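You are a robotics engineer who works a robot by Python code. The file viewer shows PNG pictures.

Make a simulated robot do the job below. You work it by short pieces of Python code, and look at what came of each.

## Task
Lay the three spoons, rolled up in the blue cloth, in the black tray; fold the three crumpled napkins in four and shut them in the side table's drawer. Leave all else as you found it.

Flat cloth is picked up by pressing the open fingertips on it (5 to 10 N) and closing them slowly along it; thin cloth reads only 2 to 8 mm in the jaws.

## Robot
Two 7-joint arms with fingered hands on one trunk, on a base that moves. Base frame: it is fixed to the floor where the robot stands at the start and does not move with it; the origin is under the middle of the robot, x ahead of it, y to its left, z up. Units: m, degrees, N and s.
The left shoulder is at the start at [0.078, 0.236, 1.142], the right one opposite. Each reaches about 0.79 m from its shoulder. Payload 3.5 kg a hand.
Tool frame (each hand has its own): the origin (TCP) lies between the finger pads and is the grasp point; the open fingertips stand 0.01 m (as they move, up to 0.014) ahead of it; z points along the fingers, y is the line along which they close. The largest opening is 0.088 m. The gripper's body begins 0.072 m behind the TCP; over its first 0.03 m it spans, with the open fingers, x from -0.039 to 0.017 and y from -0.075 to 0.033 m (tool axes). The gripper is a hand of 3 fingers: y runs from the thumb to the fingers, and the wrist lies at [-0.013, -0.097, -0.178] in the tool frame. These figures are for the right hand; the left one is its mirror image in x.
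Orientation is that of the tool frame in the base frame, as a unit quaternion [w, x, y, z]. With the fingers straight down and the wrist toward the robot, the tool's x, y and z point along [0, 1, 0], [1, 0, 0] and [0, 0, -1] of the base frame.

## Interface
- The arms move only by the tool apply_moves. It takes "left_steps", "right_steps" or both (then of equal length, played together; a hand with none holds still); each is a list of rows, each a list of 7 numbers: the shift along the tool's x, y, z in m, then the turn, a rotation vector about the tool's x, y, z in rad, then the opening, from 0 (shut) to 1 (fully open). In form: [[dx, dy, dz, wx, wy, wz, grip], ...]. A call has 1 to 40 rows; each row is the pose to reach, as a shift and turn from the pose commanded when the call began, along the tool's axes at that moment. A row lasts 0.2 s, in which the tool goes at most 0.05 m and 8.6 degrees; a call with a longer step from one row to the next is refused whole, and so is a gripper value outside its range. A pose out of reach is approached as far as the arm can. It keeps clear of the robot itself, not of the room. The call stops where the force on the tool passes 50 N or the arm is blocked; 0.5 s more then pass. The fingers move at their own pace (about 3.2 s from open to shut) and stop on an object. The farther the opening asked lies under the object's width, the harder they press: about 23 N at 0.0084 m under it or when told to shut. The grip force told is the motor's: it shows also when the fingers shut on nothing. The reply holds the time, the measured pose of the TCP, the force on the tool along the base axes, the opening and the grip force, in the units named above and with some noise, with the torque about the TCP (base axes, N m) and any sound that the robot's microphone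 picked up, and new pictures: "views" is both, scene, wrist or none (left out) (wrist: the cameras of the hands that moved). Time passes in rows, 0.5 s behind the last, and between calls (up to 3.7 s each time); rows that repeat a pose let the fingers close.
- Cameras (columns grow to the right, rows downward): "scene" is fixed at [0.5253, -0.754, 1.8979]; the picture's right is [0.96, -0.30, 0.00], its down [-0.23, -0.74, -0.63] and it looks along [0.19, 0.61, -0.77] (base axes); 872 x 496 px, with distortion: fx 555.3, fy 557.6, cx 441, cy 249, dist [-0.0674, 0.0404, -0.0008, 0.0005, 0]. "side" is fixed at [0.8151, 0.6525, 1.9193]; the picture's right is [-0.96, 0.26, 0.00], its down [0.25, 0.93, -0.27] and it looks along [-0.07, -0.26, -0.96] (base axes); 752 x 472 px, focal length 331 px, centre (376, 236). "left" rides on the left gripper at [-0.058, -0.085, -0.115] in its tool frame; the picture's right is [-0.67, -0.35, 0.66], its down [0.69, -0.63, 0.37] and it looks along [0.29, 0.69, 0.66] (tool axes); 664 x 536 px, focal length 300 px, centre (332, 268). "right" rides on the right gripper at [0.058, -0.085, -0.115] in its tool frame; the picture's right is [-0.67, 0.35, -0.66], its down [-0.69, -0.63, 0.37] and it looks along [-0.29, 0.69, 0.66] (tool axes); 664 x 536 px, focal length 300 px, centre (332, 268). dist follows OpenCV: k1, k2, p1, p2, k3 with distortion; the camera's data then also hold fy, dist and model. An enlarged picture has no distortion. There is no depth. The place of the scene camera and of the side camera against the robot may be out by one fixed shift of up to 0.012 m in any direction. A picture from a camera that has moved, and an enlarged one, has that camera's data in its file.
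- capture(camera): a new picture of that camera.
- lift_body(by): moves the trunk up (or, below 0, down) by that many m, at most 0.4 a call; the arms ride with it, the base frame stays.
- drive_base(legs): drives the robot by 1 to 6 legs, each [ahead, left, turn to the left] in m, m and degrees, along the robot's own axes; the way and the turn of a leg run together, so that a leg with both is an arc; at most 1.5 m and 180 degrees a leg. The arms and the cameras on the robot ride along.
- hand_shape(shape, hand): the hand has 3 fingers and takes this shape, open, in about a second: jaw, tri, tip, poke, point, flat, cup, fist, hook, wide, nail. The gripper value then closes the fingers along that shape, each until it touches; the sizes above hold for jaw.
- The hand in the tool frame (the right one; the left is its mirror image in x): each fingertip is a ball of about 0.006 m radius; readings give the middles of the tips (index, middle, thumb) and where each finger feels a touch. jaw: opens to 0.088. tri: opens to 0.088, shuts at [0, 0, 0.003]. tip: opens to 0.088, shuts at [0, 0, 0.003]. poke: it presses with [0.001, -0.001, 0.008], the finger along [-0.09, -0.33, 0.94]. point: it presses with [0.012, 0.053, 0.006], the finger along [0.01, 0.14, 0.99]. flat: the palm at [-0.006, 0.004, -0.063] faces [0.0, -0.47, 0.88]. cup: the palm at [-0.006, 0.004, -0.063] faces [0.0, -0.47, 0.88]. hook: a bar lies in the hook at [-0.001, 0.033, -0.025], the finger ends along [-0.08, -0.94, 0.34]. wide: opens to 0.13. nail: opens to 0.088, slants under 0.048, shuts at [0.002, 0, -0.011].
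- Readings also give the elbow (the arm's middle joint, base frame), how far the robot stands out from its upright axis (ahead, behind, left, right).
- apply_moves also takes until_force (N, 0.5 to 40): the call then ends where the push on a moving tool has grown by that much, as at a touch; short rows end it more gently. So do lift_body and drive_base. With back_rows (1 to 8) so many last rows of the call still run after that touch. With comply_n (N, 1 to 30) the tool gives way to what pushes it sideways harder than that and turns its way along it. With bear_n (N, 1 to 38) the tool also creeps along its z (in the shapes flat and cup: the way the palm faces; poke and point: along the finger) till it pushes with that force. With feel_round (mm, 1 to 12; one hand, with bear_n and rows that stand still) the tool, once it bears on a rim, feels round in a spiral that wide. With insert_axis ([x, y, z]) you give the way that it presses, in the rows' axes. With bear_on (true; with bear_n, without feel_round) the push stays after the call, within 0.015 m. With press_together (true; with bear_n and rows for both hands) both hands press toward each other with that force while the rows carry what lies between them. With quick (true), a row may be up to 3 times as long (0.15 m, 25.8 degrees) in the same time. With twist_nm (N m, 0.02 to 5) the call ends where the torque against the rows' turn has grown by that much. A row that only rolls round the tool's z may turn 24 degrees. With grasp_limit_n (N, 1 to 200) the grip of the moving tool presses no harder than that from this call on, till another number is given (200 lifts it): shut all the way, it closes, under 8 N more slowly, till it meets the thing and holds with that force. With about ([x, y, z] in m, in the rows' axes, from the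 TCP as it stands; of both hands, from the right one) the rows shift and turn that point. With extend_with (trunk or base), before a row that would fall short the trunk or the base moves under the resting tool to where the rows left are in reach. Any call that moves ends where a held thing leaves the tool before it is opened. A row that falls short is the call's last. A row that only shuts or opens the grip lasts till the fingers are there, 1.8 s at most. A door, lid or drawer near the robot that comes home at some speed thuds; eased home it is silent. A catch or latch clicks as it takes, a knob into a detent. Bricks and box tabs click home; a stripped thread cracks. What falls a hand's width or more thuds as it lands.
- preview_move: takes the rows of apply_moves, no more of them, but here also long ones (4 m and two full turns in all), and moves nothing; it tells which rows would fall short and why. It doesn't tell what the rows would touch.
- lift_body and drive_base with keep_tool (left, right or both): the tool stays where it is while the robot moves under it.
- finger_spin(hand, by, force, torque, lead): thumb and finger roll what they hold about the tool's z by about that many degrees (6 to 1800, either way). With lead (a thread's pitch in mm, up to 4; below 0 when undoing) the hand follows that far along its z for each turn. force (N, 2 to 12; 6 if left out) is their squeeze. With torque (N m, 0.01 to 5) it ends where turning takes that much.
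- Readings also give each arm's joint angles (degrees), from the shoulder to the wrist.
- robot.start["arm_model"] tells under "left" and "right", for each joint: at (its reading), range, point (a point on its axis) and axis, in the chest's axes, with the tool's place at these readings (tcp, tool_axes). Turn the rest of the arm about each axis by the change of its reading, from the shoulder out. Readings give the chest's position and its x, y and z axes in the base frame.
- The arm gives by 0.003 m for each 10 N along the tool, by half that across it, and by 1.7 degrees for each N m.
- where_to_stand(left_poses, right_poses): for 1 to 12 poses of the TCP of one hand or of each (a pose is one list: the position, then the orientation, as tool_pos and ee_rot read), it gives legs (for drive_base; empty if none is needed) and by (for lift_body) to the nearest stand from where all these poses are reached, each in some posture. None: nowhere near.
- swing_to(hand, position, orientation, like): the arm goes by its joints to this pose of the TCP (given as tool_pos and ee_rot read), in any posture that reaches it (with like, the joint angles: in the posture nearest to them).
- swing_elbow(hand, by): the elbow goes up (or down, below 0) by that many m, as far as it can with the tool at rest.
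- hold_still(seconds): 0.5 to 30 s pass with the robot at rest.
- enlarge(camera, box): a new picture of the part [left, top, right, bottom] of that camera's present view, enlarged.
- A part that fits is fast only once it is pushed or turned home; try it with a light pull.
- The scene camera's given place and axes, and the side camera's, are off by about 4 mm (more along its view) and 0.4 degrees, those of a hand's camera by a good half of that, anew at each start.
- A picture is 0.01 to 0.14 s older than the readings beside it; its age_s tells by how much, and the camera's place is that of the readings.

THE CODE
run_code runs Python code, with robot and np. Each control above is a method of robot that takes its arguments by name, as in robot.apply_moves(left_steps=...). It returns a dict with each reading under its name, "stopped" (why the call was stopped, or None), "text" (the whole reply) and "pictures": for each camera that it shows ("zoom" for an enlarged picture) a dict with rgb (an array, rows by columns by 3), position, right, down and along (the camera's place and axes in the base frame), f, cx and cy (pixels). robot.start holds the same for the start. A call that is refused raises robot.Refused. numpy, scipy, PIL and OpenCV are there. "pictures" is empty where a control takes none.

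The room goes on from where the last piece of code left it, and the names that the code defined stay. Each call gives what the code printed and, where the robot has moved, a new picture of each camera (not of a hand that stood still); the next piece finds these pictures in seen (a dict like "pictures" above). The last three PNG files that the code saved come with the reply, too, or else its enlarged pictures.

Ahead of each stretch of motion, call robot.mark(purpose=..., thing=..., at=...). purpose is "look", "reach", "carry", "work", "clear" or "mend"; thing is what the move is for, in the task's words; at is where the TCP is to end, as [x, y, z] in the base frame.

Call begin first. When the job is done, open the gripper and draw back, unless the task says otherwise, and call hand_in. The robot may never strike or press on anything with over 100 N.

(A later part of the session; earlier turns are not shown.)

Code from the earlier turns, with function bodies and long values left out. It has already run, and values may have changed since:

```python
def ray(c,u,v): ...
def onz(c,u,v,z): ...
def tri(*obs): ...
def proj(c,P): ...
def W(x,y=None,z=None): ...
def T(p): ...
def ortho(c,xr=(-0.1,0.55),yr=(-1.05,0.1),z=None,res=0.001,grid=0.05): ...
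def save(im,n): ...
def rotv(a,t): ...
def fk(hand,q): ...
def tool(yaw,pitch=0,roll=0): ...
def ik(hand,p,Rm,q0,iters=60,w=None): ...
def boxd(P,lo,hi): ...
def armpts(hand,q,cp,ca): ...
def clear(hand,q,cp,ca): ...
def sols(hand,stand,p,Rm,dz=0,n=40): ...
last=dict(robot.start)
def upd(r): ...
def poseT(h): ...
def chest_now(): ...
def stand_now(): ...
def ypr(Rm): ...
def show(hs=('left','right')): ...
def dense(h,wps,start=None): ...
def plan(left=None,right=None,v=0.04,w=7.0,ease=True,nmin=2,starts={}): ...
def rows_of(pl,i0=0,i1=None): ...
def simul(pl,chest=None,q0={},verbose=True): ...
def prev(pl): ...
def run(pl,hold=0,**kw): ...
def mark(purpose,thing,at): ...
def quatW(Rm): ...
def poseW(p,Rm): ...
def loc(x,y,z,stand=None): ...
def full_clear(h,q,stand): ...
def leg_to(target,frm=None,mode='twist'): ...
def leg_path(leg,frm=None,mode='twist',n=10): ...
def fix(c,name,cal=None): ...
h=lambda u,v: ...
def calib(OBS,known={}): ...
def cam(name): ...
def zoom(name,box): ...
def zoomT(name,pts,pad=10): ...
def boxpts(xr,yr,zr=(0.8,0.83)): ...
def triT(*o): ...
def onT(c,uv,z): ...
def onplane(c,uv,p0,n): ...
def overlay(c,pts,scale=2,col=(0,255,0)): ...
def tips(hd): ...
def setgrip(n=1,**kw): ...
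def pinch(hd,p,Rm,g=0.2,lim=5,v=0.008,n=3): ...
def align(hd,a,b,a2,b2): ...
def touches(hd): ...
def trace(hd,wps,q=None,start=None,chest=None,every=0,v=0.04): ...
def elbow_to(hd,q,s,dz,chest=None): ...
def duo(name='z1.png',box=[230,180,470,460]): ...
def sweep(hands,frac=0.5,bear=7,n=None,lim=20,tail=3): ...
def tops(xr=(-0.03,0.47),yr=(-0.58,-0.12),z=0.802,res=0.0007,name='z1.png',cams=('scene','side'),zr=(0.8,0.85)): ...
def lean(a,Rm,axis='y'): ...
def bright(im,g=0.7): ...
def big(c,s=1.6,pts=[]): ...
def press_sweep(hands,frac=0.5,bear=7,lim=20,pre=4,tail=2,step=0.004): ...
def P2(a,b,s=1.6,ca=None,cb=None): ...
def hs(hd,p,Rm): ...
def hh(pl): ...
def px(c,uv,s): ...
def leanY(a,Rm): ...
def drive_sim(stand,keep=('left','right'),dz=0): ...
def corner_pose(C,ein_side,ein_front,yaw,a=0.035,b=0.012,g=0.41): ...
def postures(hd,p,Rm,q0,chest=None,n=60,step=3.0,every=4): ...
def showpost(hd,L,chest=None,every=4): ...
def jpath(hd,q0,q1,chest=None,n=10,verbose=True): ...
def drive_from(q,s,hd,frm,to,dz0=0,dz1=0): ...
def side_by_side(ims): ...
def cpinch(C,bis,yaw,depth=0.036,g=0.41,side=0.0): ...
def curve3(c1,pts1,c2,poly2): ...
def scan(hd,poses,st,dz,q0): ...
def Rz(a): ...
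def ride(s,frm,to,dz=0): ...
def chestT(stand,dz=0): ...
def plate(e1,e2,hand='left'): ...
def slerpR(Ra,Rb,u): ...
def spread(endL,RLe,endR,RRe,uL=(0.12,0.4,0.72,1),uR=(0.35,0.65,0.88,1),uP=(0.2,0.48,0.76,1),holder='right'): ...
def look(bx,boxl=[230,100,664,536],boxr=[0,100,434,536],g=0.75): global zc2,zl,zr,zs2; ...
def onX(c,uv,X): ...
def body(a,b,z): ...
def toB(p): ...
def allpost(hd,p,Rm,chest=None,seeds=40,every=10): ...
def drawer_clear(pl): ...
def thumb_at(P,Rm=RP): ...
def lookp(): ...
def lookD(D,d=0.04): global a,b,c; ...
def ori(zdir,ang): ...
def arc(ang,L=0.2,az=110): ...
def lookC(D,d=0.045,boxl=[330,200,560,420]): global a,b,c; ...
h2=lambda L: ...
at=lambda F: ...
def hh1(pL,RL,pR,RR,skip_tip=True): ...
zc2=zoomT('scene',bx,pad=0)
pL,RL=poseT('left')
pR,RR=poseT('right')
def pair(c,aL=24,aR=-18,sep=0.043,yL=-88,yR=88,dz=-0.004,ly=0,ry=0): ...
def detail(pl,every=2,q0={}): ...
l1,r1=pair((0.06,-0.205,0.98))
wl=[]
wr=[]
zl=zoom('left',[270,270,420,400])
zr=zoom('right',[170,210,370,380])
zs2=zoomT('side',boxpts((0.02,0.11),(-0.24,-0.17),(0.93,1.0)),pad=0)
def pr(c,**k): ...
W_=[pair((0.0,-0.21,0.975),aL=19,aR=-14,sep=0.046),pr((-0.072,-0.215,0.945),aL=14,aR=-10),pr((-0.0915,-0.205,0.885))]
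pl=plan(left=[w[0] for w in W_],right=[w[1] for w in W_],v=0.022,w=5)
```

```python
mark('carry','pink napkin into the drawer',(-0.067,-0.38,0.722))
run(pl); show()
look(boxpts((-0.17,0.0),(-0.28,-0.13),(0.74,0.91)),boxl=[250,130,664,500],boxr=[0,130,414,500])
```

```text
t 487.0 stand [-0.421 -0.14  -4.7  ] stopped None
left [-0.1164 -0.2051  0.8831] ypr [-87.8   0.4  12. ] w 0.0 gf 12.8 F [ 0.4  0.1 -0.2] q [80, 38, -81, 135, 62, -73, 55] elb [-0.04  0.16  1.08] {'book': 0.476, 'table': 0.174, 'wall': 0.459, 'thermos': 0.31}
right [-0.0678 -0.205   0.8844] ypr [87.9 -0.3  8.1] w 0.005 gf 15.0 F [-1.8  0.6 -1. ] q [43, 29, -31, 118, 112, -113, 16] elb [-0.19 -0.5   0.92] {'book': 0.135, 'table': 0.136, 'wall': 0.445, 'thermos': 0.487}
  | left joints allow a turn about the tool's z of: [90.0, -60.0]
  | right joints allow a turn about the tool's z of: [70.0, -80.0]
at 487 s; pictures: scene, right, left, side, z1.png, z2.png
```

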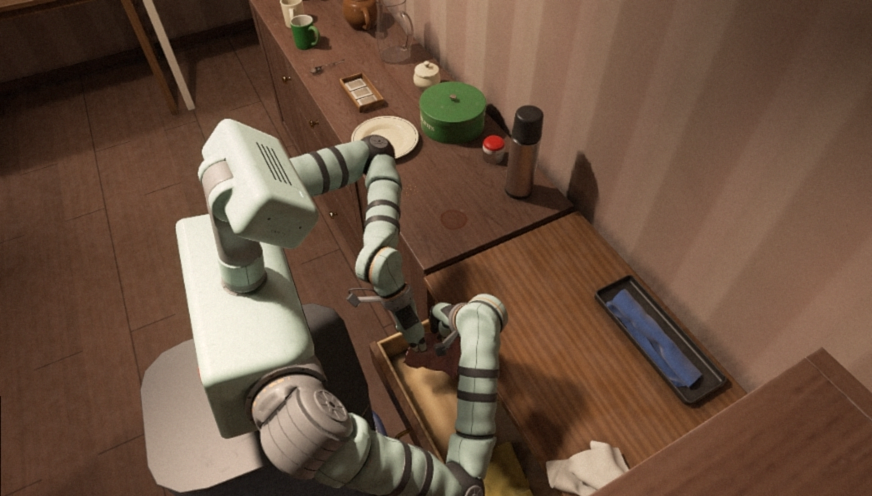

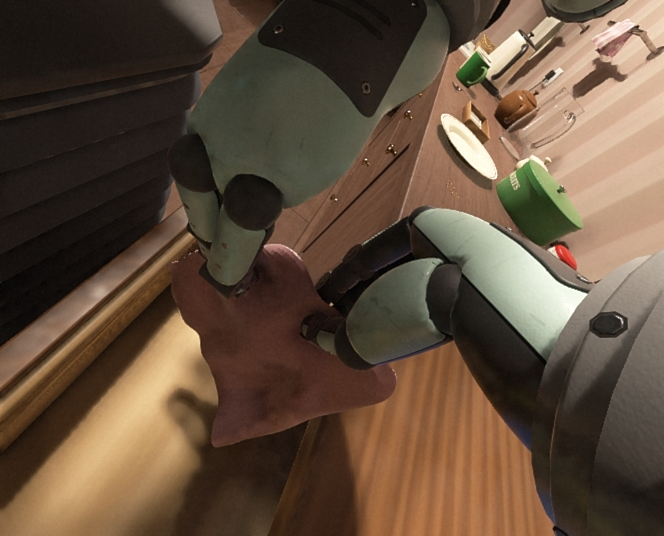

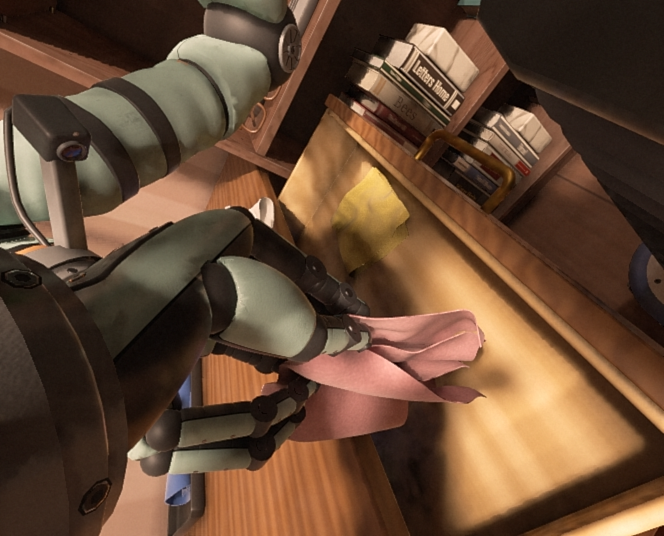

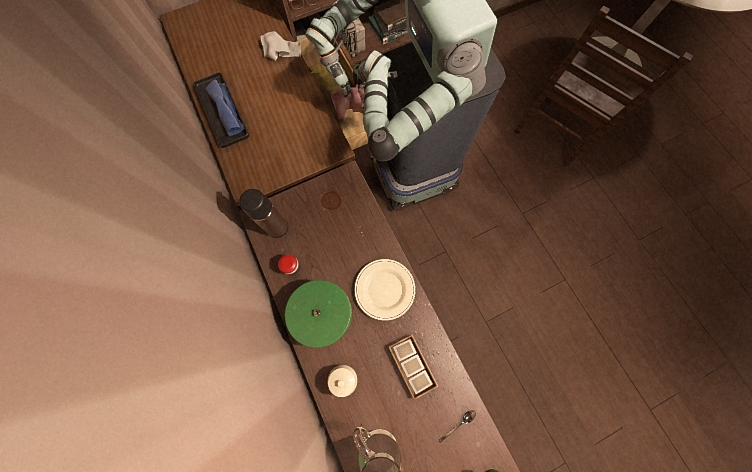

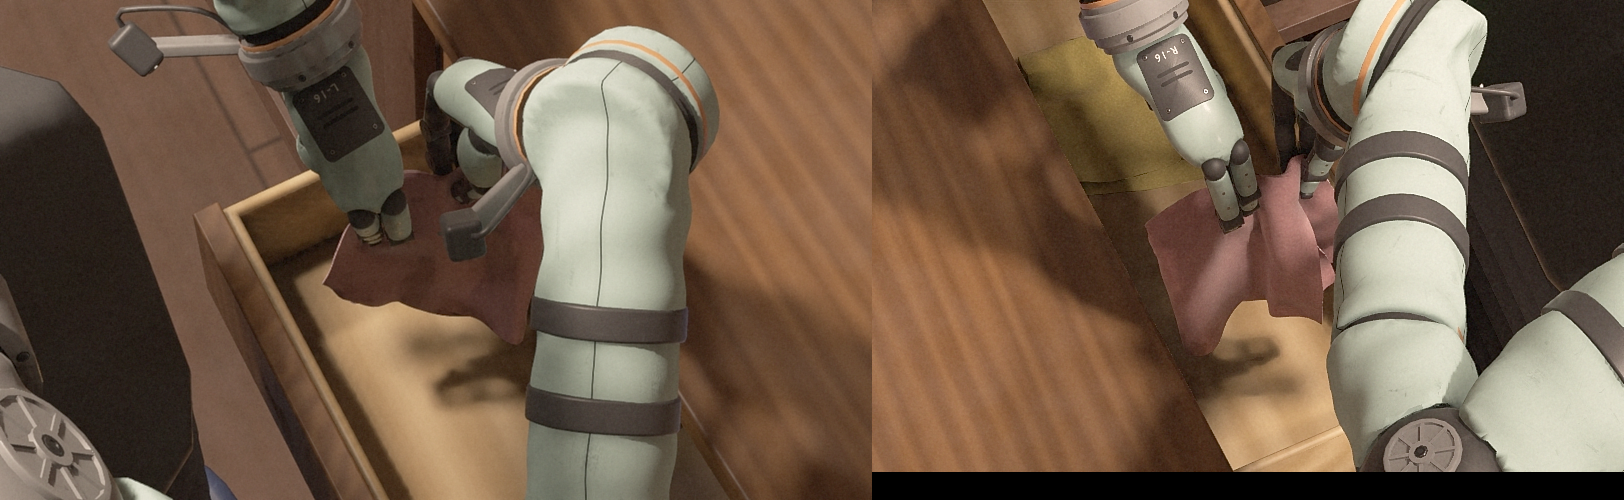

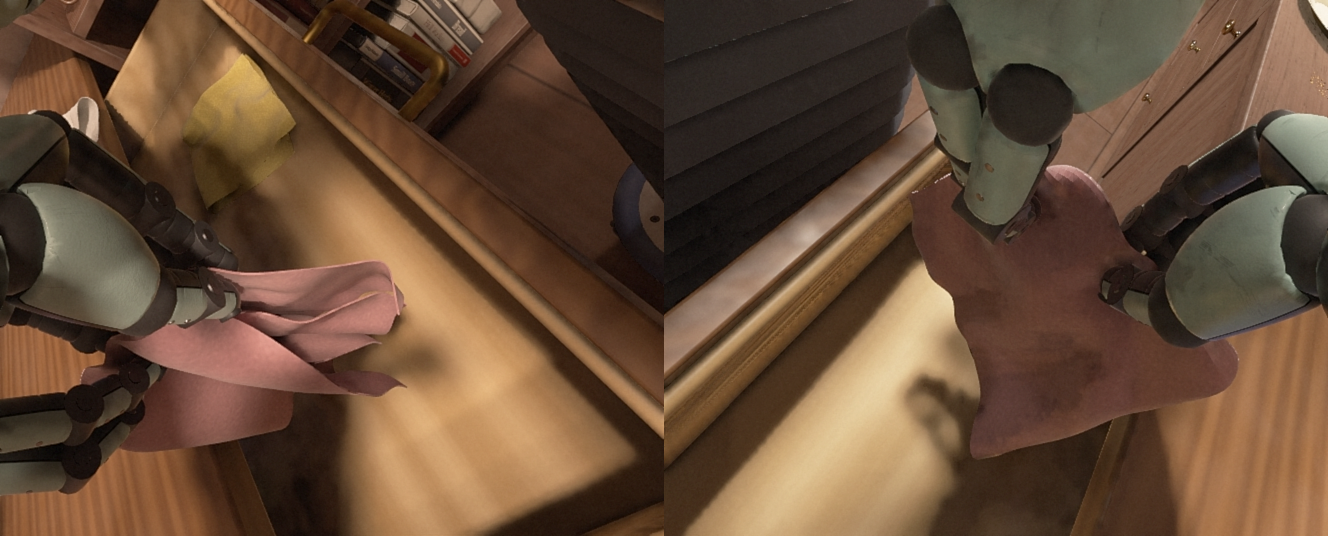

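```python
print('front -Y',triT((zc2,324,285),(zl,405,303)), triT((zc2,324,285),(zr,248,195)))
print('back ridge',triT((zs2,274,222),(zr,574,368)))
print('back bottom -Y',triT((zc2,520,343),(zr,309,458)))
print('front +Y',triT((zs2,448,322),(zl,407,387)))
print('back +Y',triT((zs2,325,355),(zl,290,425)))
path=[(-0.0915,-0.185,0.835),(-0.0915,-0.20,0.80),(-0.0915,-0.245,0.775),(-0.089,-0.305,0.75),(-0.087,-0.35,0.732),(-0.086,-0.378,0.722)]
W_=[pr(c) for c in path]
pl=plan(left=[w[0] for w in W_],right=[w[1] for w in W_],v=0.016,w=5); hh(pl); simul(pl); drawer_clear(pl); detail(pl,6)
```

```text
front -Y (array([-0.1449, -0.1845,  0.806 ]), [0.0028, 0.0028]) (array([-0.1498, -0.191 ,  0.8184]), [0.0005, 0.0005])
back ridge (array([-0.0118, -0.2096,  0.8861]), [0.001, 0.001])
back bottom -Y (array([-0.0574, -0.2561,  0.7716]), [0.0002, 0.0002])
front +Y (array([-0.1091, -0.1672,  0.7776]), [0.0004, 0.0004])
back +Y (array([-0.0258, -0.1915,  0.7588]), [0.0025, 0.0025])
hand-hand 0.019 lowest body {'left': 0.73, 'right': 0.733}
left rows 20 bad [] {'book': 0.302, 'table': 0.085, 'wall': 0.459, 'thermos': 0.31} q end [ 69.   0. -89.  81.  46. -54.  39.] elb [-0.1  -0.01  0.97] max dq 4.0
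right rows 20 bad [] {'book': 0.092, 'table': 0.004, 'wall': 0.402, 'thermos': 0.472} q end [  20.   34.  -15.   96.  108. -110.  -31.] elb [-0.31 -0.54  0.89] max dq 3.0
drawer/table clearance {'left': 0.011, 'right': 0.021}
l 0 [-0.116 -0.205  0.883] [ 80.  38. -81. 134.  62. -72.  54.] ok elb [-0.04  0.16  1.08] wr [-0.14 -0.11  1.06] 0.475 0.171
l 6 [-0.116 -0.194  0.806] [ 69.  37. -87. 128.  48. -66.  47.] ok elb [-0.06  0.18  1.02] wr [-0.14 -0.1   0.98] 0.486 0.12
l 12 [-0.115 -0.273  0.761] [ 68.  21. -88. 110.  45. -63.  46.] ok elb [-0.07  0.1   0.99] wr [-0.14 -0.18  0.94] 0.407 0.1
l 18 [-0.111 -0.359  0.727] [ 68.   4. -89.  86.  45. -56.  40.] ok elb [-0.09  0.01  0.97] wr [-0.14 -0.26  0.9 ] 0.321 0.088
l 20 [-0.11  -0.378  0.72 ] [ 69.   0. -89.  81.  46. -54.  39.] ok elb [-0.1  -0.01  0.97] wr [-0.14 -0.28  0.9 ] 0.302 0.085
r 0 [-0.068 -0.205  0.884] [  43.   29.  -30.  117.  112. -113.   15.] ok elb [-0.19 -0.5   0.92] wr [-0.03 -0.3   1.06] 0.136 0.133
r 6 [-0.067 -0.194  0.808] [  34.   22.  -31.  110.   99. -110.    2.] ok elb [-0.23 -0.47  0.88] wr [-0.03 -0.29  0.98] 0.162 0.063
r 12 [-0.066 -0.273  0.763] [  25.   28.  -24.  106.  102. -109.  -13.] ok elb [-0.28 -0.51  0.88] wr [-0.03 -0.37  0.94] 0.126 0.029
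r 18 [-0.062 -0.359  0.729] [  20.   33.  -16.   99.  107. -109.  -27.] ok elb [-0.3  -0.54  0.88] wr [-0.03 -0.46  0.9 ] 0.097 0.01
r 20 [-0.061 -0.378  0.722] [  20.   34.  -15.   96.  108. -110.  -31.] ok elb [-0.31 -0.54  0.89] wr [-0.03 -0.48  0.9 ] 0.092 0.004
at 487 s; pictures: none, as the robot has not moved
```

```python
run(pl); show()
look(boxpts((-0.17,0.0),(-0.42,-0.22),(0.69,0.74)),boxl=[250,180,664,536],boxr=[0,100,414,460])
```

```text
t 491.7 stand [-0.421 -0.14  -4.7  ] stopped None
left [-0.1112 -0.3791  0.7201] ypr [-88.3   0.4  12. ] w 0.0 gf 12.9 F [ 0.1 -2.6  0.7] q [69, 1, -88, 82, 46, -55, 39] elb [-0.1  -0.01  0.97] {'book': 0.302, 'table': 0.089, 'wall': 0.519, 'thermos': 0.391}
right [-0.0609 -0.3785  0.722 ] ypr [88.2  0.1  7.8] w 0.005 gf 14.6 F [-2.5  0.4 -1.9] q [20, 35, -15, 97, 108, -109, -30] elb [-0.31 -0.55  0.89] {'book': 0.087, 'table': 0.008, 'wall': 0.397, 'thermos': 0.61}
  | left joints allow a turn about the tool's z of: [60.0, -50.0]
  | right joints allow a turn about the tool's z of: [70.0, -170.0]
at 492 s; pictures: scene, right, left, side, z1.png, z2.png
```

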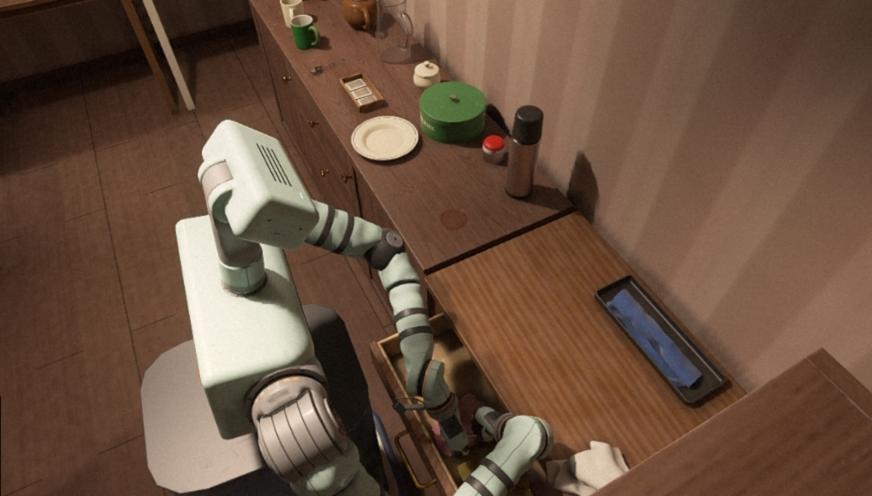

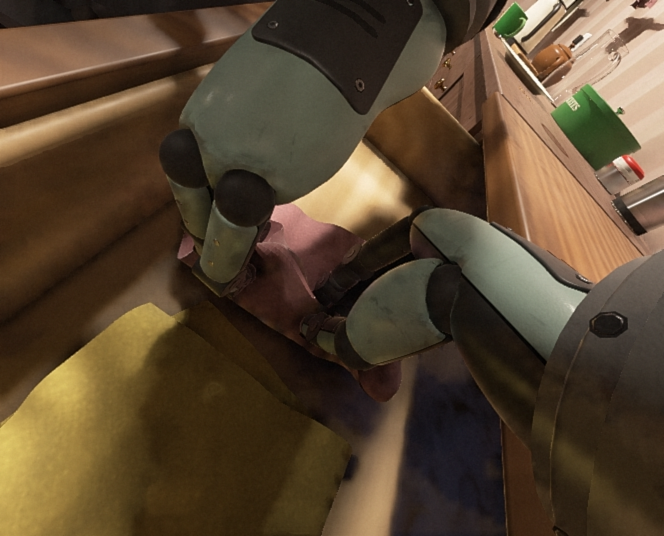

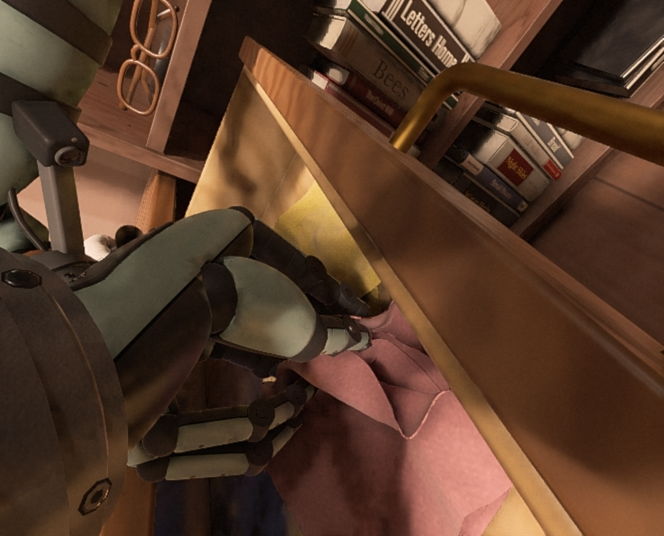

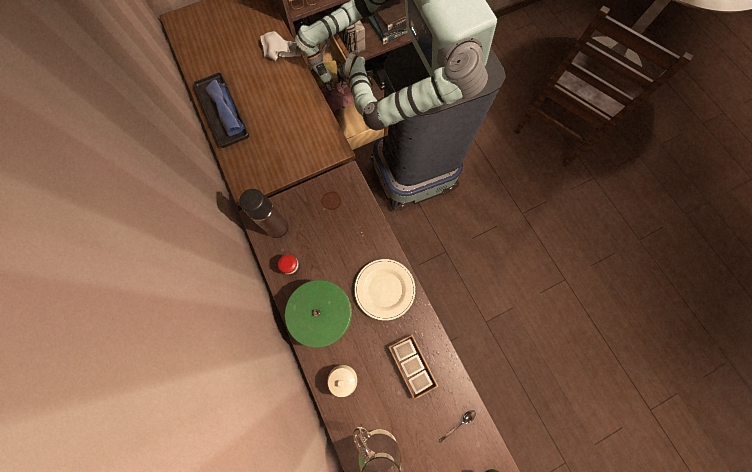

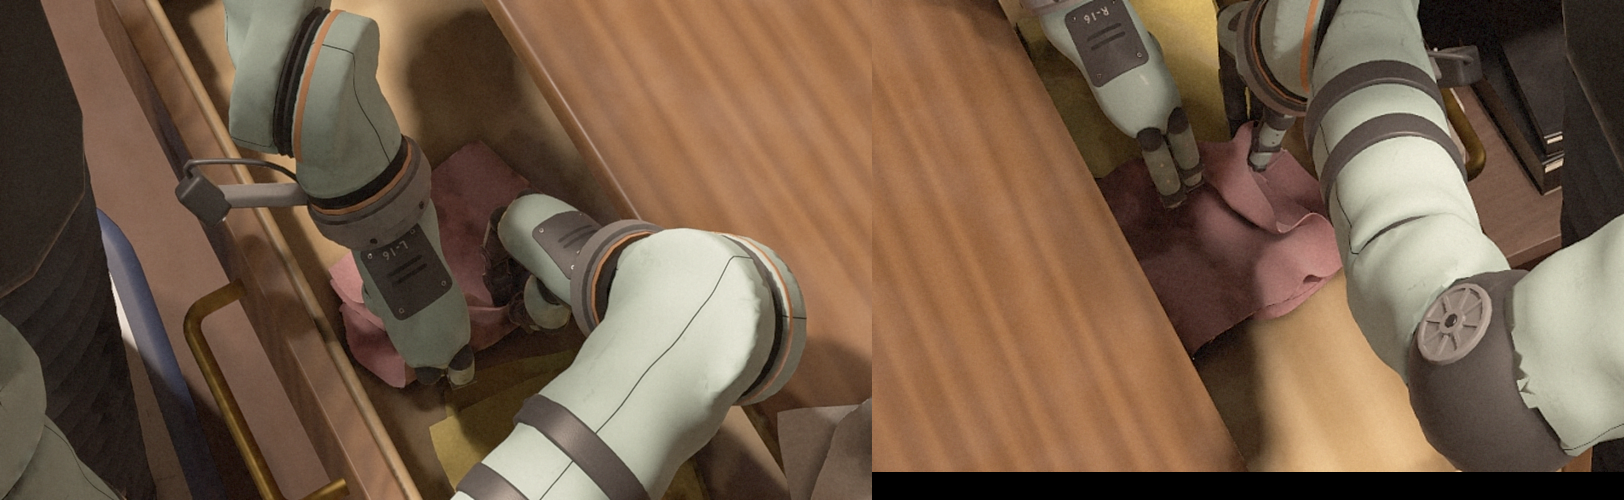

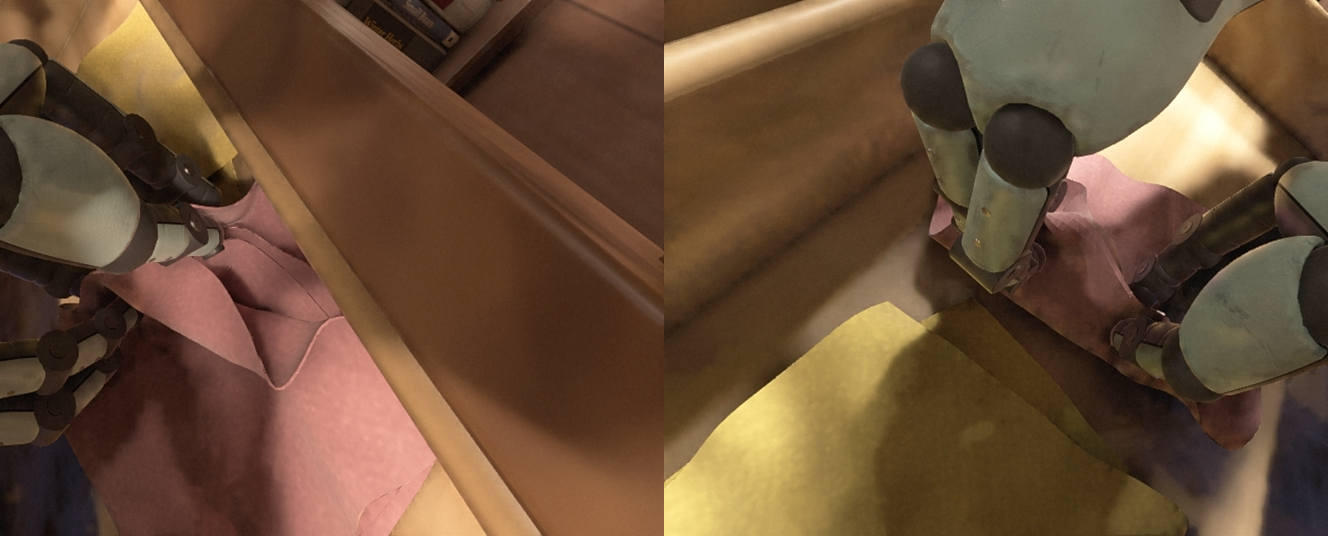

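```python
def prg(c,g,**k):
    l,r=pr(c,**k); return (l[0],l[1],g),(r[0],r[1],g)
W_=[prg((-0.086,-0.384,0.718),0.2),prg((-0.086,-0.393,0.717),0.45),prg((-0.086,-0.405,0.735),0.45,sep=0.052),prg((-0.084,-0.41,0.80),0.45,sep=0.06)]
pl=plan(left=[w[0] for w in W_],right=[w[1] for w in W_],v=[0.002,0.0025,0.008,0.02],w=5); hh(pl); simul(pl); drawer_clear(pl)
mark('clear','pink napkin',(-0.054,-0.41,0.80))
run(pl); show()
look(boxpts((-0.17,0.0),(-0.42,-0.22),(0.69,0.74)),boxl=[250,180,664,536],boxr=[0,100,414,460])
```

```text
hand-hand 0.02 lowest body {'left': 0.725, 'right': 0.728}
left rows 15 bad [] {'book': 0.27, 'table': 0.084, 'wall': 0.506, 'thermos': 0.388} q end [ 77.  -2. -82.  84.  56. -63.  41.] elb [-0.09 -0.03  1.01] max dq 3.0
right rows 15 bad [] {'book': 0.045, 'table': 0.0, 'wall': 0.355, 'thermos': 0.61} q end [  24.   46.  -14.  103.  122. -113.  -22.] elb [-0.29 -0.59  0.93] max dq 3.0
drawer/table clearance {'left': 0.01, 'right': 0.018}
t 495.7 stand [-0.421 -0.14  -4.7  ] stopped None
left [-0.1139 -0.4089  0.7983] ypr [-87.9   0.3  11.9] w 0.0378 gf 0.1 F [-0.3 -1.6 -2.5] q [81, -1, -85, 85, 57, -61, 45] elb [-0.08 -0.04  1.03] {'book': 0.272, 'table': 0.117, 'wall': 0.498, 'thermos': 0.382}
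right [-0.0527 -0.4095  0.8001] ypr [88.4 -0.5  8. ] w 0.0382 gf 0.0 F [-0.8 -0.6 -2.7] q [24, 46, -14, 104, 123, -113, -21] elb [-0.29 -0.59  0.93] {'book': 0.043, 'table': 0.053, 'wall': 0.353, 'thermos': 0.63}
  | left joints allow a turn about the tool's z of: [60.0, -50.0]
  | right joints allow a turn about the tool's z of: [70.0, -180.0]
at 496 s; pictures: scene, right, left, side, z1.png, z2.png
```

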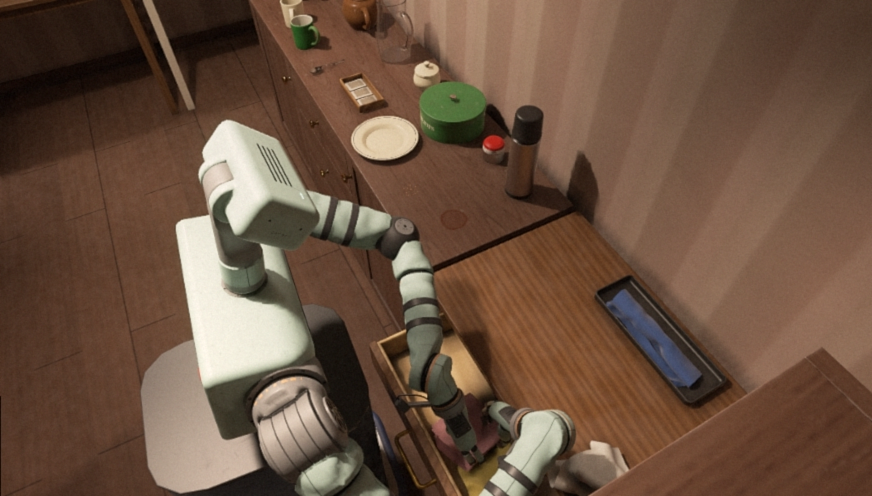

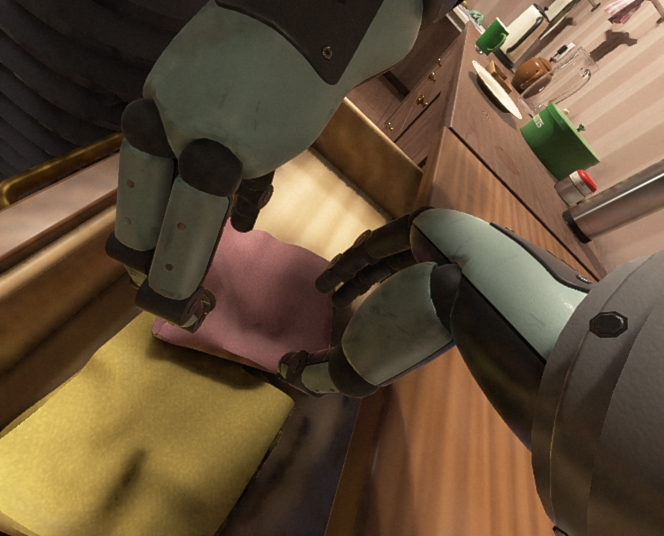

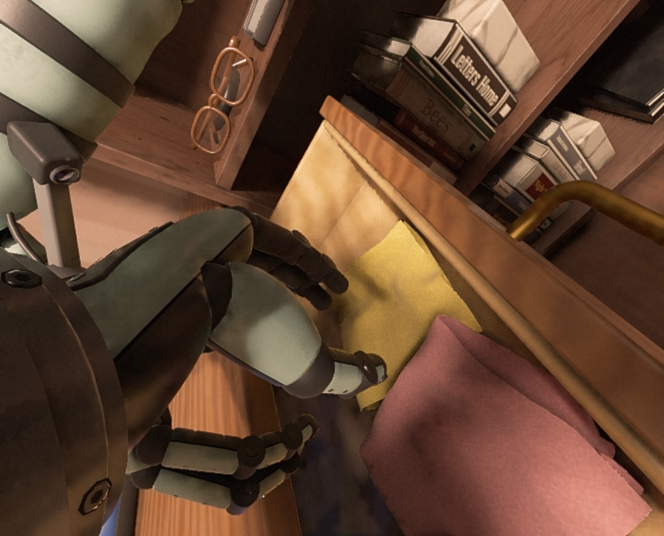

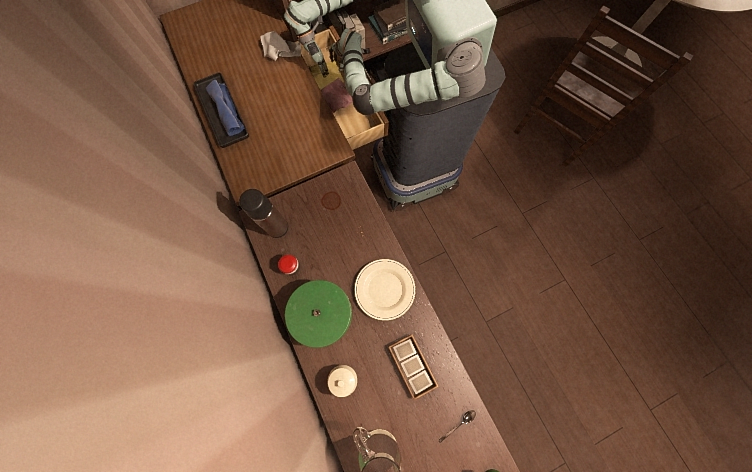

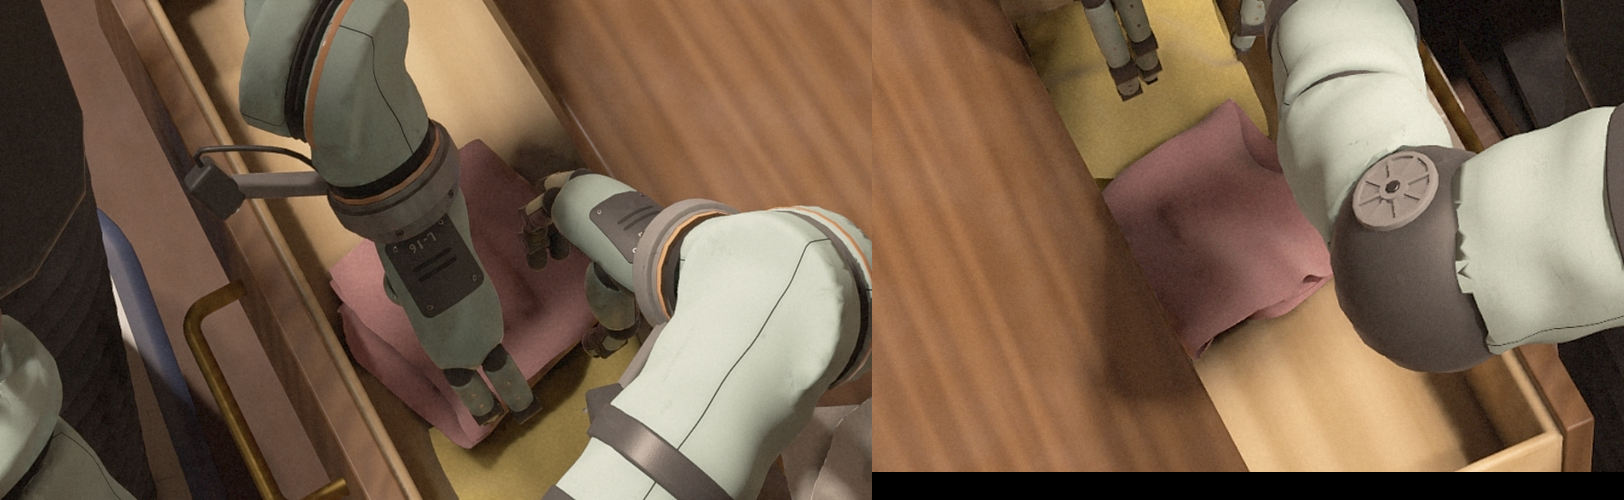

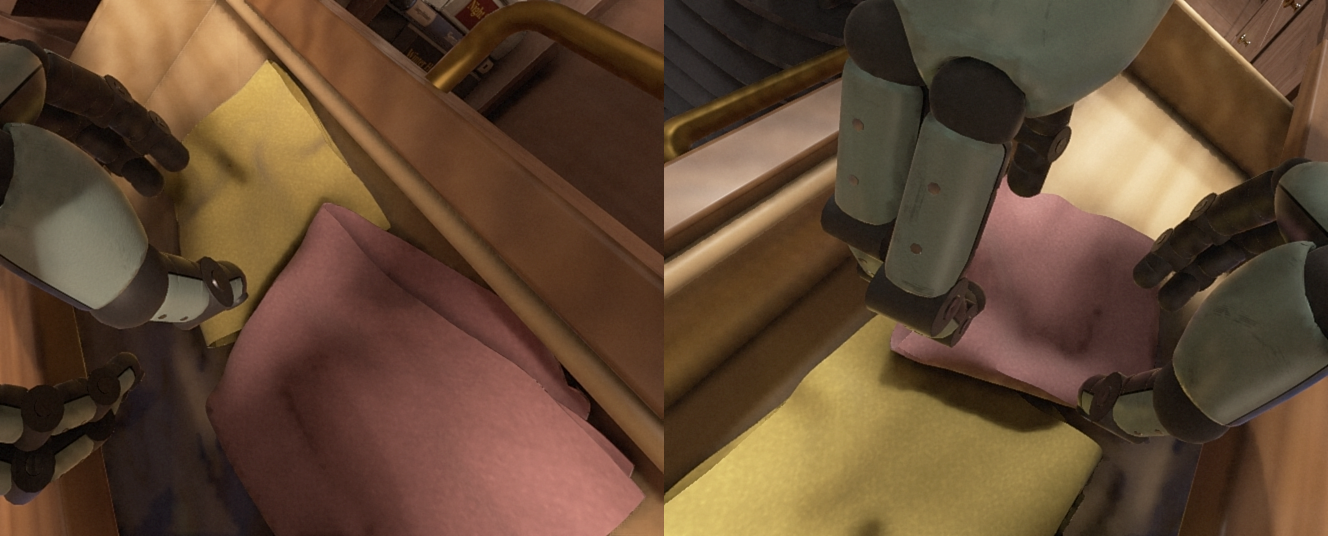

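```python
bxw=boxpts((-0.01,0.15),(-0.68,-0.49),(0.80,0.84))
a=zoomT('scene',bxw,pad=0); c=zoomT('side',bxw,pad=0)
save(side_by_side([bright(a['rgb'],0.9),bright(c['rgb'],0.9)]),'z1.png')
b=zoom('left',[420,300,664,536]); d=zoomT('scene',boxpts((-0.16,-0.09),(-0.41,-0.26),(0.69,0.72)),pad=0)
save(side_by_side([bright(b['rgb'],0.7),bright(d['rgb'],0.7)]),'z2.png')
for uv in ((330,203),(207,410),(643,495),(590,410)): print(onT(zl,uv,0.70).round(3))
```

```text
[-0.119 -0.427  0.7  ]
[ 0.011 -0.389  0.7  ]
[-0.141 -0.303  0.7  ]
[-0.146 -0.323  0.7  ]
at 496 s; pictures: z1.png, z2.png
```

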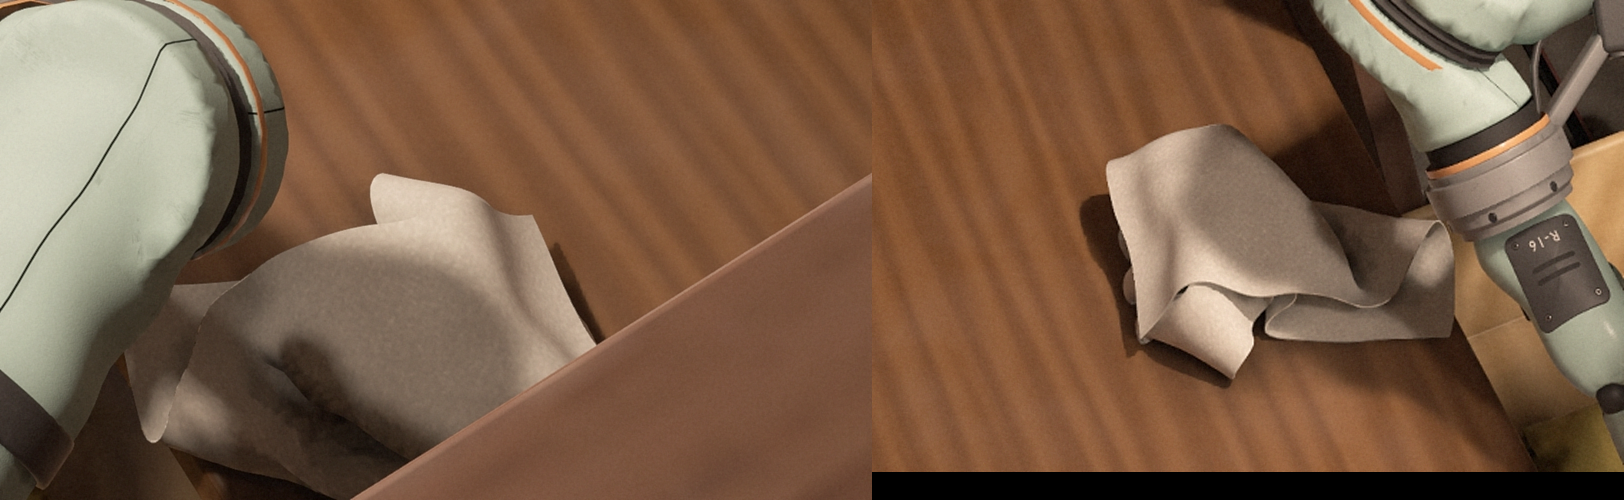

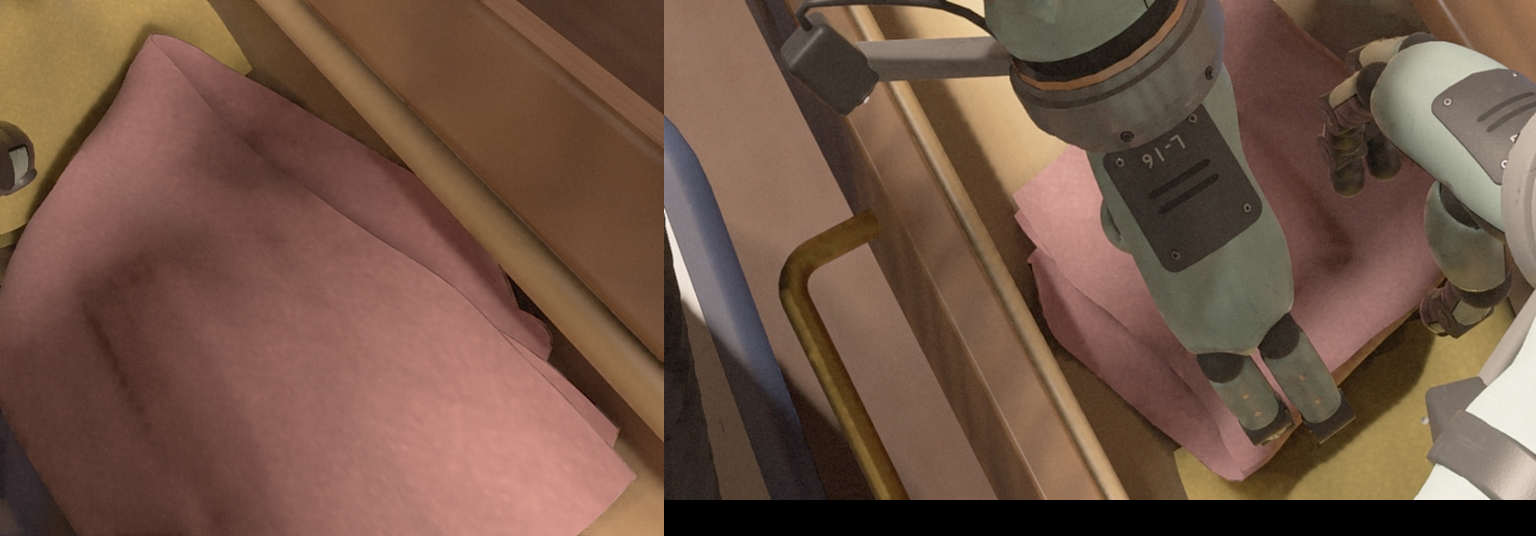

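```python
A=onT(c,(580,337),0.803); print('A',A.round(4))
print('edge2',[onT(c,uv,0.803).round(3) for uv in ((520,338),(460,340),(400,337))])
print('arch',triT((c,573,222),(a,153,440)))
print('B',triT((c,269,342),(a,532,215)),triT((c,269,342),(a,380,175)),triT((c,360,379),(a,380,175)))
for yaw in (-45,-60):
  for pit in (10,26):
    wps=[((-0.055,-0.405,0.865),lean(-4,tool(70,0)),0.45),((-0.04,-0.42,0.885),tool(15,5),0.45),((-0.02,-0.47,0.865),tool(yaw,pit),0.45),((0.012,-0.52,0.812),tool(yaw,pit),0.45)]
    print(yaw,pit,end=' '); trace('right',wps)
```

```text
A [ 0.0054 -0.5061  0.803 ]
edge2 [array([ 0.031, -0.518,  0.803]), array([ 0.058, -0.53 ,  0.803]), array([ 0.083, -0.544,  0.803])]
arch (array([-0.0165, -0.5569,  0.8159]), [0.001, 0.001])
B (array([ 0.141 , -0.5576,  0.8141]), [0.0002, 0.0002]) (array([ 0.122 , -0.5305,  0.8257]), [0.0229, 0.0229]) (array([ 0.1078, -0.5217,  0.8095]), [0.0024, 0.0024])
-45 10 right book 0.021 elbow-table 0.162 bad 0 q [  15.   37.  -13.  120.   33. -114.  102.] elb [-0.33 -0.56  0.89]
-45 26 right book 0.021 elbow-table 0.162 bad 4 q [  8.  30. -16. 121.   2. -99.  95.] elb [-0.37 -0.52  0.86]
-60 10 right book 0.021 elbow-table 0.162 bad 0 q [  19.   30.  -13.  116.   33. -132.  117.] elb [-0.31 -0.52  0.87]
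-60 26 right book 0.021 elbow-table 0.162 bad 4 q [  14.   23.  -17.  115.    1. -118.  109.] elb [-0.34 -0.49  0.85]
at 496 s; pictures: none, as the robot has not moved
```

```python
Rw=tool(-50,47)
def tcp_from_fingers(F,Rm,g): return np.array(F)-Rm@np.array([-0.002,0.006+0.044*g,0.003])
F0=np.array([A[0]+0.019*np.cos(np.radians(-69)),A[1]+0.019*np.sin(np.radians(-69)),0.807])
p0=tcp_from_fingers(F0,Rw,0.55); print(F0,p0)
preW=p0+[-0.012,0.004,0.035]
wr=[((-0.055,-0.39,0.86),lean(-4,tool(68,0)),0.45),((-0.05,-0.40,0.885),tool(15,12),0.5),((-0.04,-0.46,0.87),tool(-32,36),0.55),(preW,Rw,0.55)]
wl=[((-0.115,-0.36,0.86),lean(12,tool(-86,0)),0.45),((-0.08,-0.22,0.92),lean(8,tool(-80,8)),0.45),((-0.03,-0.12,0.95),tool(-72,16),0.45),((0.0,-0.09,0.96),tool(-70,20),0.45)]
pl=plan(left=wl,right=wr,v=0.035,w=7.5); hh(pl); simul(pl); drawer_clear(pl); detail({'right':pl['right']},3)
print(hs('right',p0,Rw)[0].round(3))
```

```text
[ 0.0122 -0.5239  0.807 ] [-0.0009 -0.5051  0.787 ]
hand-hand 0.018 lowest body {'left': 0.809, 'right': 0.799}
left rows 22 bad [] {'book': 0.271, 'table': 0.114, 'wall': 0.449, 'thermos': 0.306} q end [ 70.  76. -67. 131.  79. -29.  22.] elb [-0.14  0.32  1.14] max dq 6.0
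right rows 22 bad [11, 12, 13, 14, 15, 16, 17] {'book': 0.028, 'table': 0.041, 'wall': 0.338, 'thermos': 0.589} q end [ -5.  -1.  -9. 118. -57. -65.  86.] elb [-0.43 -0.37  0.83] max dq 13.0
drawer/table clearance {'left': 0.052, 'right': 0.028}
r 0 [-0.053 -0.41   0.8  ] [  25.   46.  -14.  103.  123. -113.  -22.] ok elb [-0.29 -0.59  0.93] wr [-0.02 -0.51  0.98] 0.045 0.05
r 3 [-0.055 -0.391  0.854] [  22.   49.   -9.  118.  114. -104.   -3.] ok elb [-0.3  -0.6   0.94] wr [-0.06 -0.49  1.03] 0.03 0.106
r 6 [-0.054 -0.391  0.873] [ 14.  48.  -3. 129.  98. -96.  13.] ok elb [-0.34 -0.6   0.93] wr [-0.11 -0.48  1.05] 0.032 0.129
r 9 [-0.052 -0.396  0.883] [  8.  42.   1. 138.  78. -93.  31.] ok elb [-0.37 -0.58  0.91] wr [-0.15 -0.47  1.05] 0.05 0.141
r 11 [-0.05  -0.4    0.885] [  5.  36.  -0. 142.  63. -95.  42.] BAD elb [-0.39 -0.56  0.88] wr [-0.17 -0.45  1.04] 0.075 0.14
r 12 [-0.049 -0.403  0.885] [  2.  32.  -1. 142.  53. -95.  45.] BAD elb [-0.4  -0.54  0.87] wr [-0.17 -0.44  1.02] 0.095 0.128
r 13 [-0.048 -0.408  0.884] [ -0.  28.  -3. 142.  42. -93.  46.] BAD elb [-0.41 -0.52  0.86] wr [-0.18 -0.43  1.01] 0.117 0.119
r 14 [-0.047 -0.416  0.883] [ -3.  23.  -5. 142.  30. -90.  46.] BAD elb [-0.43 -0.5   0.85] wr [-0.19 -0.42  0.99] 0.139 0.114
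r 15 [-0.046 -0.424  0.881] [ -5.  19.  -7. 142.  19. -86.  47.] BAD elb [-0.44 -0.47  0.85] wr [-0.2  -0.41  0.98] 0.162 0.112
r 16 [-0.045 -0.434  0.878] [ -7.  15.  -9. 142.   7. -81.  49.] BAD elb [-0.45 -0.45  0.84] wr [-0.2  -0.4   0.97] 0.182 0.114
r 17 [-0.043 -0.445  0.875] [ -8.  12. -10. 142.  -5. -77.  52.] BAD elb [-0.46 -0.43  0.84] wr [-0.21 -0.39  0.97] 0.201 0.119
r 18 [-0.041 -0.456  0.872] [ -9.   9. -11. 141. -16. -73.  57.] ok elb [-0.46 -0.42  0.84] wr [-0.2  -0.38  0.96] 0.22 0.12
r 21 [-0.018 -0.495  0.83 ] [ -6.   0. -10. 121. -53. -65.  81.] ok elb [-0.44 -0.37  0.83] wr [-0.16 -0.36  0.89] 0.218 0.056
r 22 [-0.013 -0.501  0.822] [ -5.  -1.  -9. 118. -57. -65.  86.] ok elb [-0.43 -0.37  0.83] wr [-0.15 -0.36  0.87] 0.215 0.041
[[-0.05  -0.447  0.83 ]
 [-0.023 -0.479  0.853]
 [ 0.    -0.506  0.84 ]
 [-0.041 -0.45   0.802]
 [-0.028 -0.473  0.778]
 [-0.09  -0.407  0.828]
 [-0.048 -0.359  0.803]
 [-0.137 -0.363  0.837]
 [-0.002 -0.504  0.788]]
at 496 s; pictures: none, as the robot has not moved
```

```python
cp,ca=chest_now()
for q in postures('right',p0,Rw,np.array([-5,-1,-9,118,-57,-65,86.]))[::5]:
    c_,pts=clear('right',q,cp,ca); print(q.round(0),pts[3].round(2),c_['book'])
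wr=[((-0.05,-0.385,0.855),lean(-4,tool(72,0)),0.45),((0.01,-0.40,0.90),tool(18,2),0.5),((0.02,-0.46,0.885),tool(-35,22),0.55),(preW,Rw,0.55)]
pl=plan(left=wl,right=wr,v=0.035,w=7.5); hh(pl); simul(pl); drawer_clear(pl); detail({'right':pl['right']},3)
```

```text
[ -3. -21.   8. 109. -82. -37.  83.] [-0.41 -0.28  0.85] 0.211
[ -4. -14.   3. 109. -75. -45.  85.] [-0.42 -0.31  0.84] 0.211
[ -4.  -7.  -3. 109. -68. -54.  89.] [-0.42 -0.34  0.83] 0.211
[ -3.   0.  -8. 109. -62. -63.  93.] [-0.42 -0.38  0.83] 0.211
[ -2.   7. -13. 109. -55. -72.  98.] [-0.42 -0.41  0.83] 0.211
[ -0.  14. -18. 109. -48. -80. 104.] [-0.41 -0.44  0.83] 0.192
[  2.  20. -24. 110. -41. -89. 109.] [-0.4  -0.47  0.84] 0.162
[  5.  26. -29. 110. -34. -97. 116.] [-0.39 -0.5   0.85] 0.135
[   8.   31.  -34.  110.  -27. -105.  122.] [-0.37 -0.52  0.86] 0.111
[  12.   36.  -40.  110.  -19. -112.  129.] [-0.36 -0.54  0.88] 0.091
[  15.   40.  -45.  110.  -11. -119.  137.] [-0.34 -0.56  0.89] 0.075
[  19.   44.  -51.  111.   -3. -126.  144.] [-0.32 -0.57  0.9 ] 0.062
[  24.   47.  -57.  111.    5. -132.  152.] [-0.3  -0.58  0.92] 0.052
[  28.   49.  -63.  111.   13. -138.  160.] [-0.29 -0.59  0.93] 0.045
[  33.   51.  -68.  111.   21. -144.  168.] [-0.27 -0.59  0.94] 0.041
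hand-hand 0.022 lowest body {'left': 0.809, 'right': 0.799}
left rows 23 bad [] {'book': 0.271, 'table': 0.114, 'wall': 0.449, 'thermos': 0.306} q end [ 70.  76. -67. 131.  79. -29.  22.] elb [-0.14  0.32  1.14] max dq 8.0
right rows 23 bad [] {'book': 0.03, 'table': 0.041, 'wall': 0.34, 'thermos': 0.571} q end [   8.   34.  -35.  118.  -21. -112.  121.] elb [-0.37 -0.54  0.87] max dq 11.0
drawer/table clearance {'left': 0.052, 'right': 0.028}
r 0 [-0.053 -0.41   0.8  ] [  25.   46.  -14.  103.  123. -113.  -22.] ok elb [-0.29 -0.59  0.93] wr [-0.02 -0.51  0.98] 0.045 0.05
r 3 [-0.05  -0.385  0.855] [  23.   48.  -10.  118.  113. -104.   -2.] ok elb [-0.3  -0.6   0.94] wr [-0.06 -0.48  1.03] 0.034 0.105
r 6 [-0.029 -0.388  0.882] [ 23.  49.  -7. 124. 100. -99.  18.] ok elb [-0.3  -0.61  0.94] wr [-0.08 -0.47  1.06] 0.03 0.129
r 9 [ 0.002 -0.395  0.898] [ 25.  48.  -9. 127.  85. -99.  41.] ok elb [-0.29 -0.6   0.94] wr [-0.08 -0.46  1.07] 0.034 0.139
r 12 [ 0.013 -0.407  0.899] [  24.   46.  -11.  132.   67. -104.   63.] ok elb [-0.29 -0.59  0.93] wr [-0.1  -0.43  1.07] 0.044 0.138
r 15 [ 0.018 -0.43   0.895] [  20.   40.  -14.  135.   46. -112.   80.] ok elb [-0.31 -0.57  0.9 ] wr [-0.12 -0.41  1.05] 0.068 0.128
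r 18 [ 0.02  -0.457  0.886] [  18.   32.  -17.  133.   25. -118.   94.] ok elb [-0.32 -0.54  0.88] wr [-0.12 -0.38  1.02] 0.1 0.112
r 21 [ 0.002 -0.487  0.849] [  11.   35.  -31.  126.   -7. -112.  111.] ok elb [-0.36 -0.54  0.88] wr [-0.14 -0.36  0.93] 0.092 0.065
r 23 [-0.013 -0.501  0.822] [   8.   34.  -35.  118.  -21. -112.  121.] ok elb [-0.37 -0.54  0.87] wr [-0.15 -0.36  0.87] 0.097 0.041
at 496 s; pictures: none, as the robot has not moved
```

```python
wr=[((-0.05,-0.37,0.85),lean(-4,tool(72,0)),0.45),((0.01,-0.385,0.89),tool(18,2),0.5),((0.02,-0.455,0.88),tool(-35,22),0.55),(preW,Rw,0.55)]
wl=[((-0.115,-0.34,0.86),lean(12,tool(-86,0)),0.45),((-0.08,-0.21,0.92),lean(8,tool(-80,8)),0.45),((-0.03,-0.12,0.95),tool(-72,16),0.45),((0.0,-0.09,0.96),tool(-70,20),0.45)]
pl=plan(left=wl,right=wr,v=0.035,w=7.5); hh(pl); simul(pl); drawer_clear(pl)
mark('reach','white napkin corner',p0)
run(pl); show()
bxw=boxpts((-0.03,0.06),(-0.57,-0.47),(0.80,0.82))
a=zoomT('scene',bxw,pad=0); c=zoomT('side',bxw,pad=0); b=zoom('right',[130,150,430,420])
pts=[A,F0-[0,0,0.005]]
save(side_by_side([bright(overlay(a,pts,1),0.8),bright(overlay(c,pts,1),0.8)]),'z1.png'); save(bright(overlay(b,pts+tips('right'),1),0.8),'z2.png')
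bd=boxpts((-0.16,0.01),(-0.54,-0.25),(0.69,0.72))
d1=zoomT('scene',bd,pad=0); d2=zoomT('side',bd,pad=0); save(side_by_side([bright(d1['rgb'],0.7),bright(d2['rgb'],0.7)]),'z3.png')
```

```text
hand-hand 0.022 lowest body {'left': 0.809, 'right': 0.799}
left rows 23 bad [] {'book': 0.271, 'table': 0.114, 'wall': 0.449, 'thermos': 0.306} q end [ 71.  76. -68. 131.  79. -29.  22.] elb [-0.14  0.32  1.14] max dq 9.0
right rows 23 bad [] {'book': 0.039, 'table': 0.041, 'wall': 0.349, 'thermos': 0.568} q end [   7.   33.  -34.  118.  -23. -110.  119.] elb [-0.38 -0.53  0.87] max dq 11.0
drawer/table clearance {'left': 0.052, 'right': 0.028}
t 501.3 stand [-0.421 -0.14  -4.7  ] stopped None
left [-0.0004 -0.0896  0.9587] ypr [-70.2  20.   -0.1] w 0.0378 gf 0.0 F [-1.2 -0.4 -1.2] q [70, 76, -67, 132, 79, -30, 22] elb [-0.14  0.33  1.14] {'book': 0.617, 'table': 0.186, 'wall': 0.453, 'thermos': 0.323}
right [-0.0133 -0.5005  0.822 ] ypr [-50.3  46.9   0.1] w 0.0472 gf 0.1 F [-0.9 -1.5 -1.7] q [7, 33, -34, 119, -22, -111, 119] elb [-0.38 -0.53  0.87] {'book': 0.104, 'table': 0.044, 'wall': 0.414, 'thermos': 0.589}
  | left joints allow a turn about the tool's z of: [0.0, 0.0]
  | right joints allow a turn about the tool's z of: [70.0, -360.0]
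at 501 s; pictures: scene, right, left, side, z1.png, z2.png, z3.png
```

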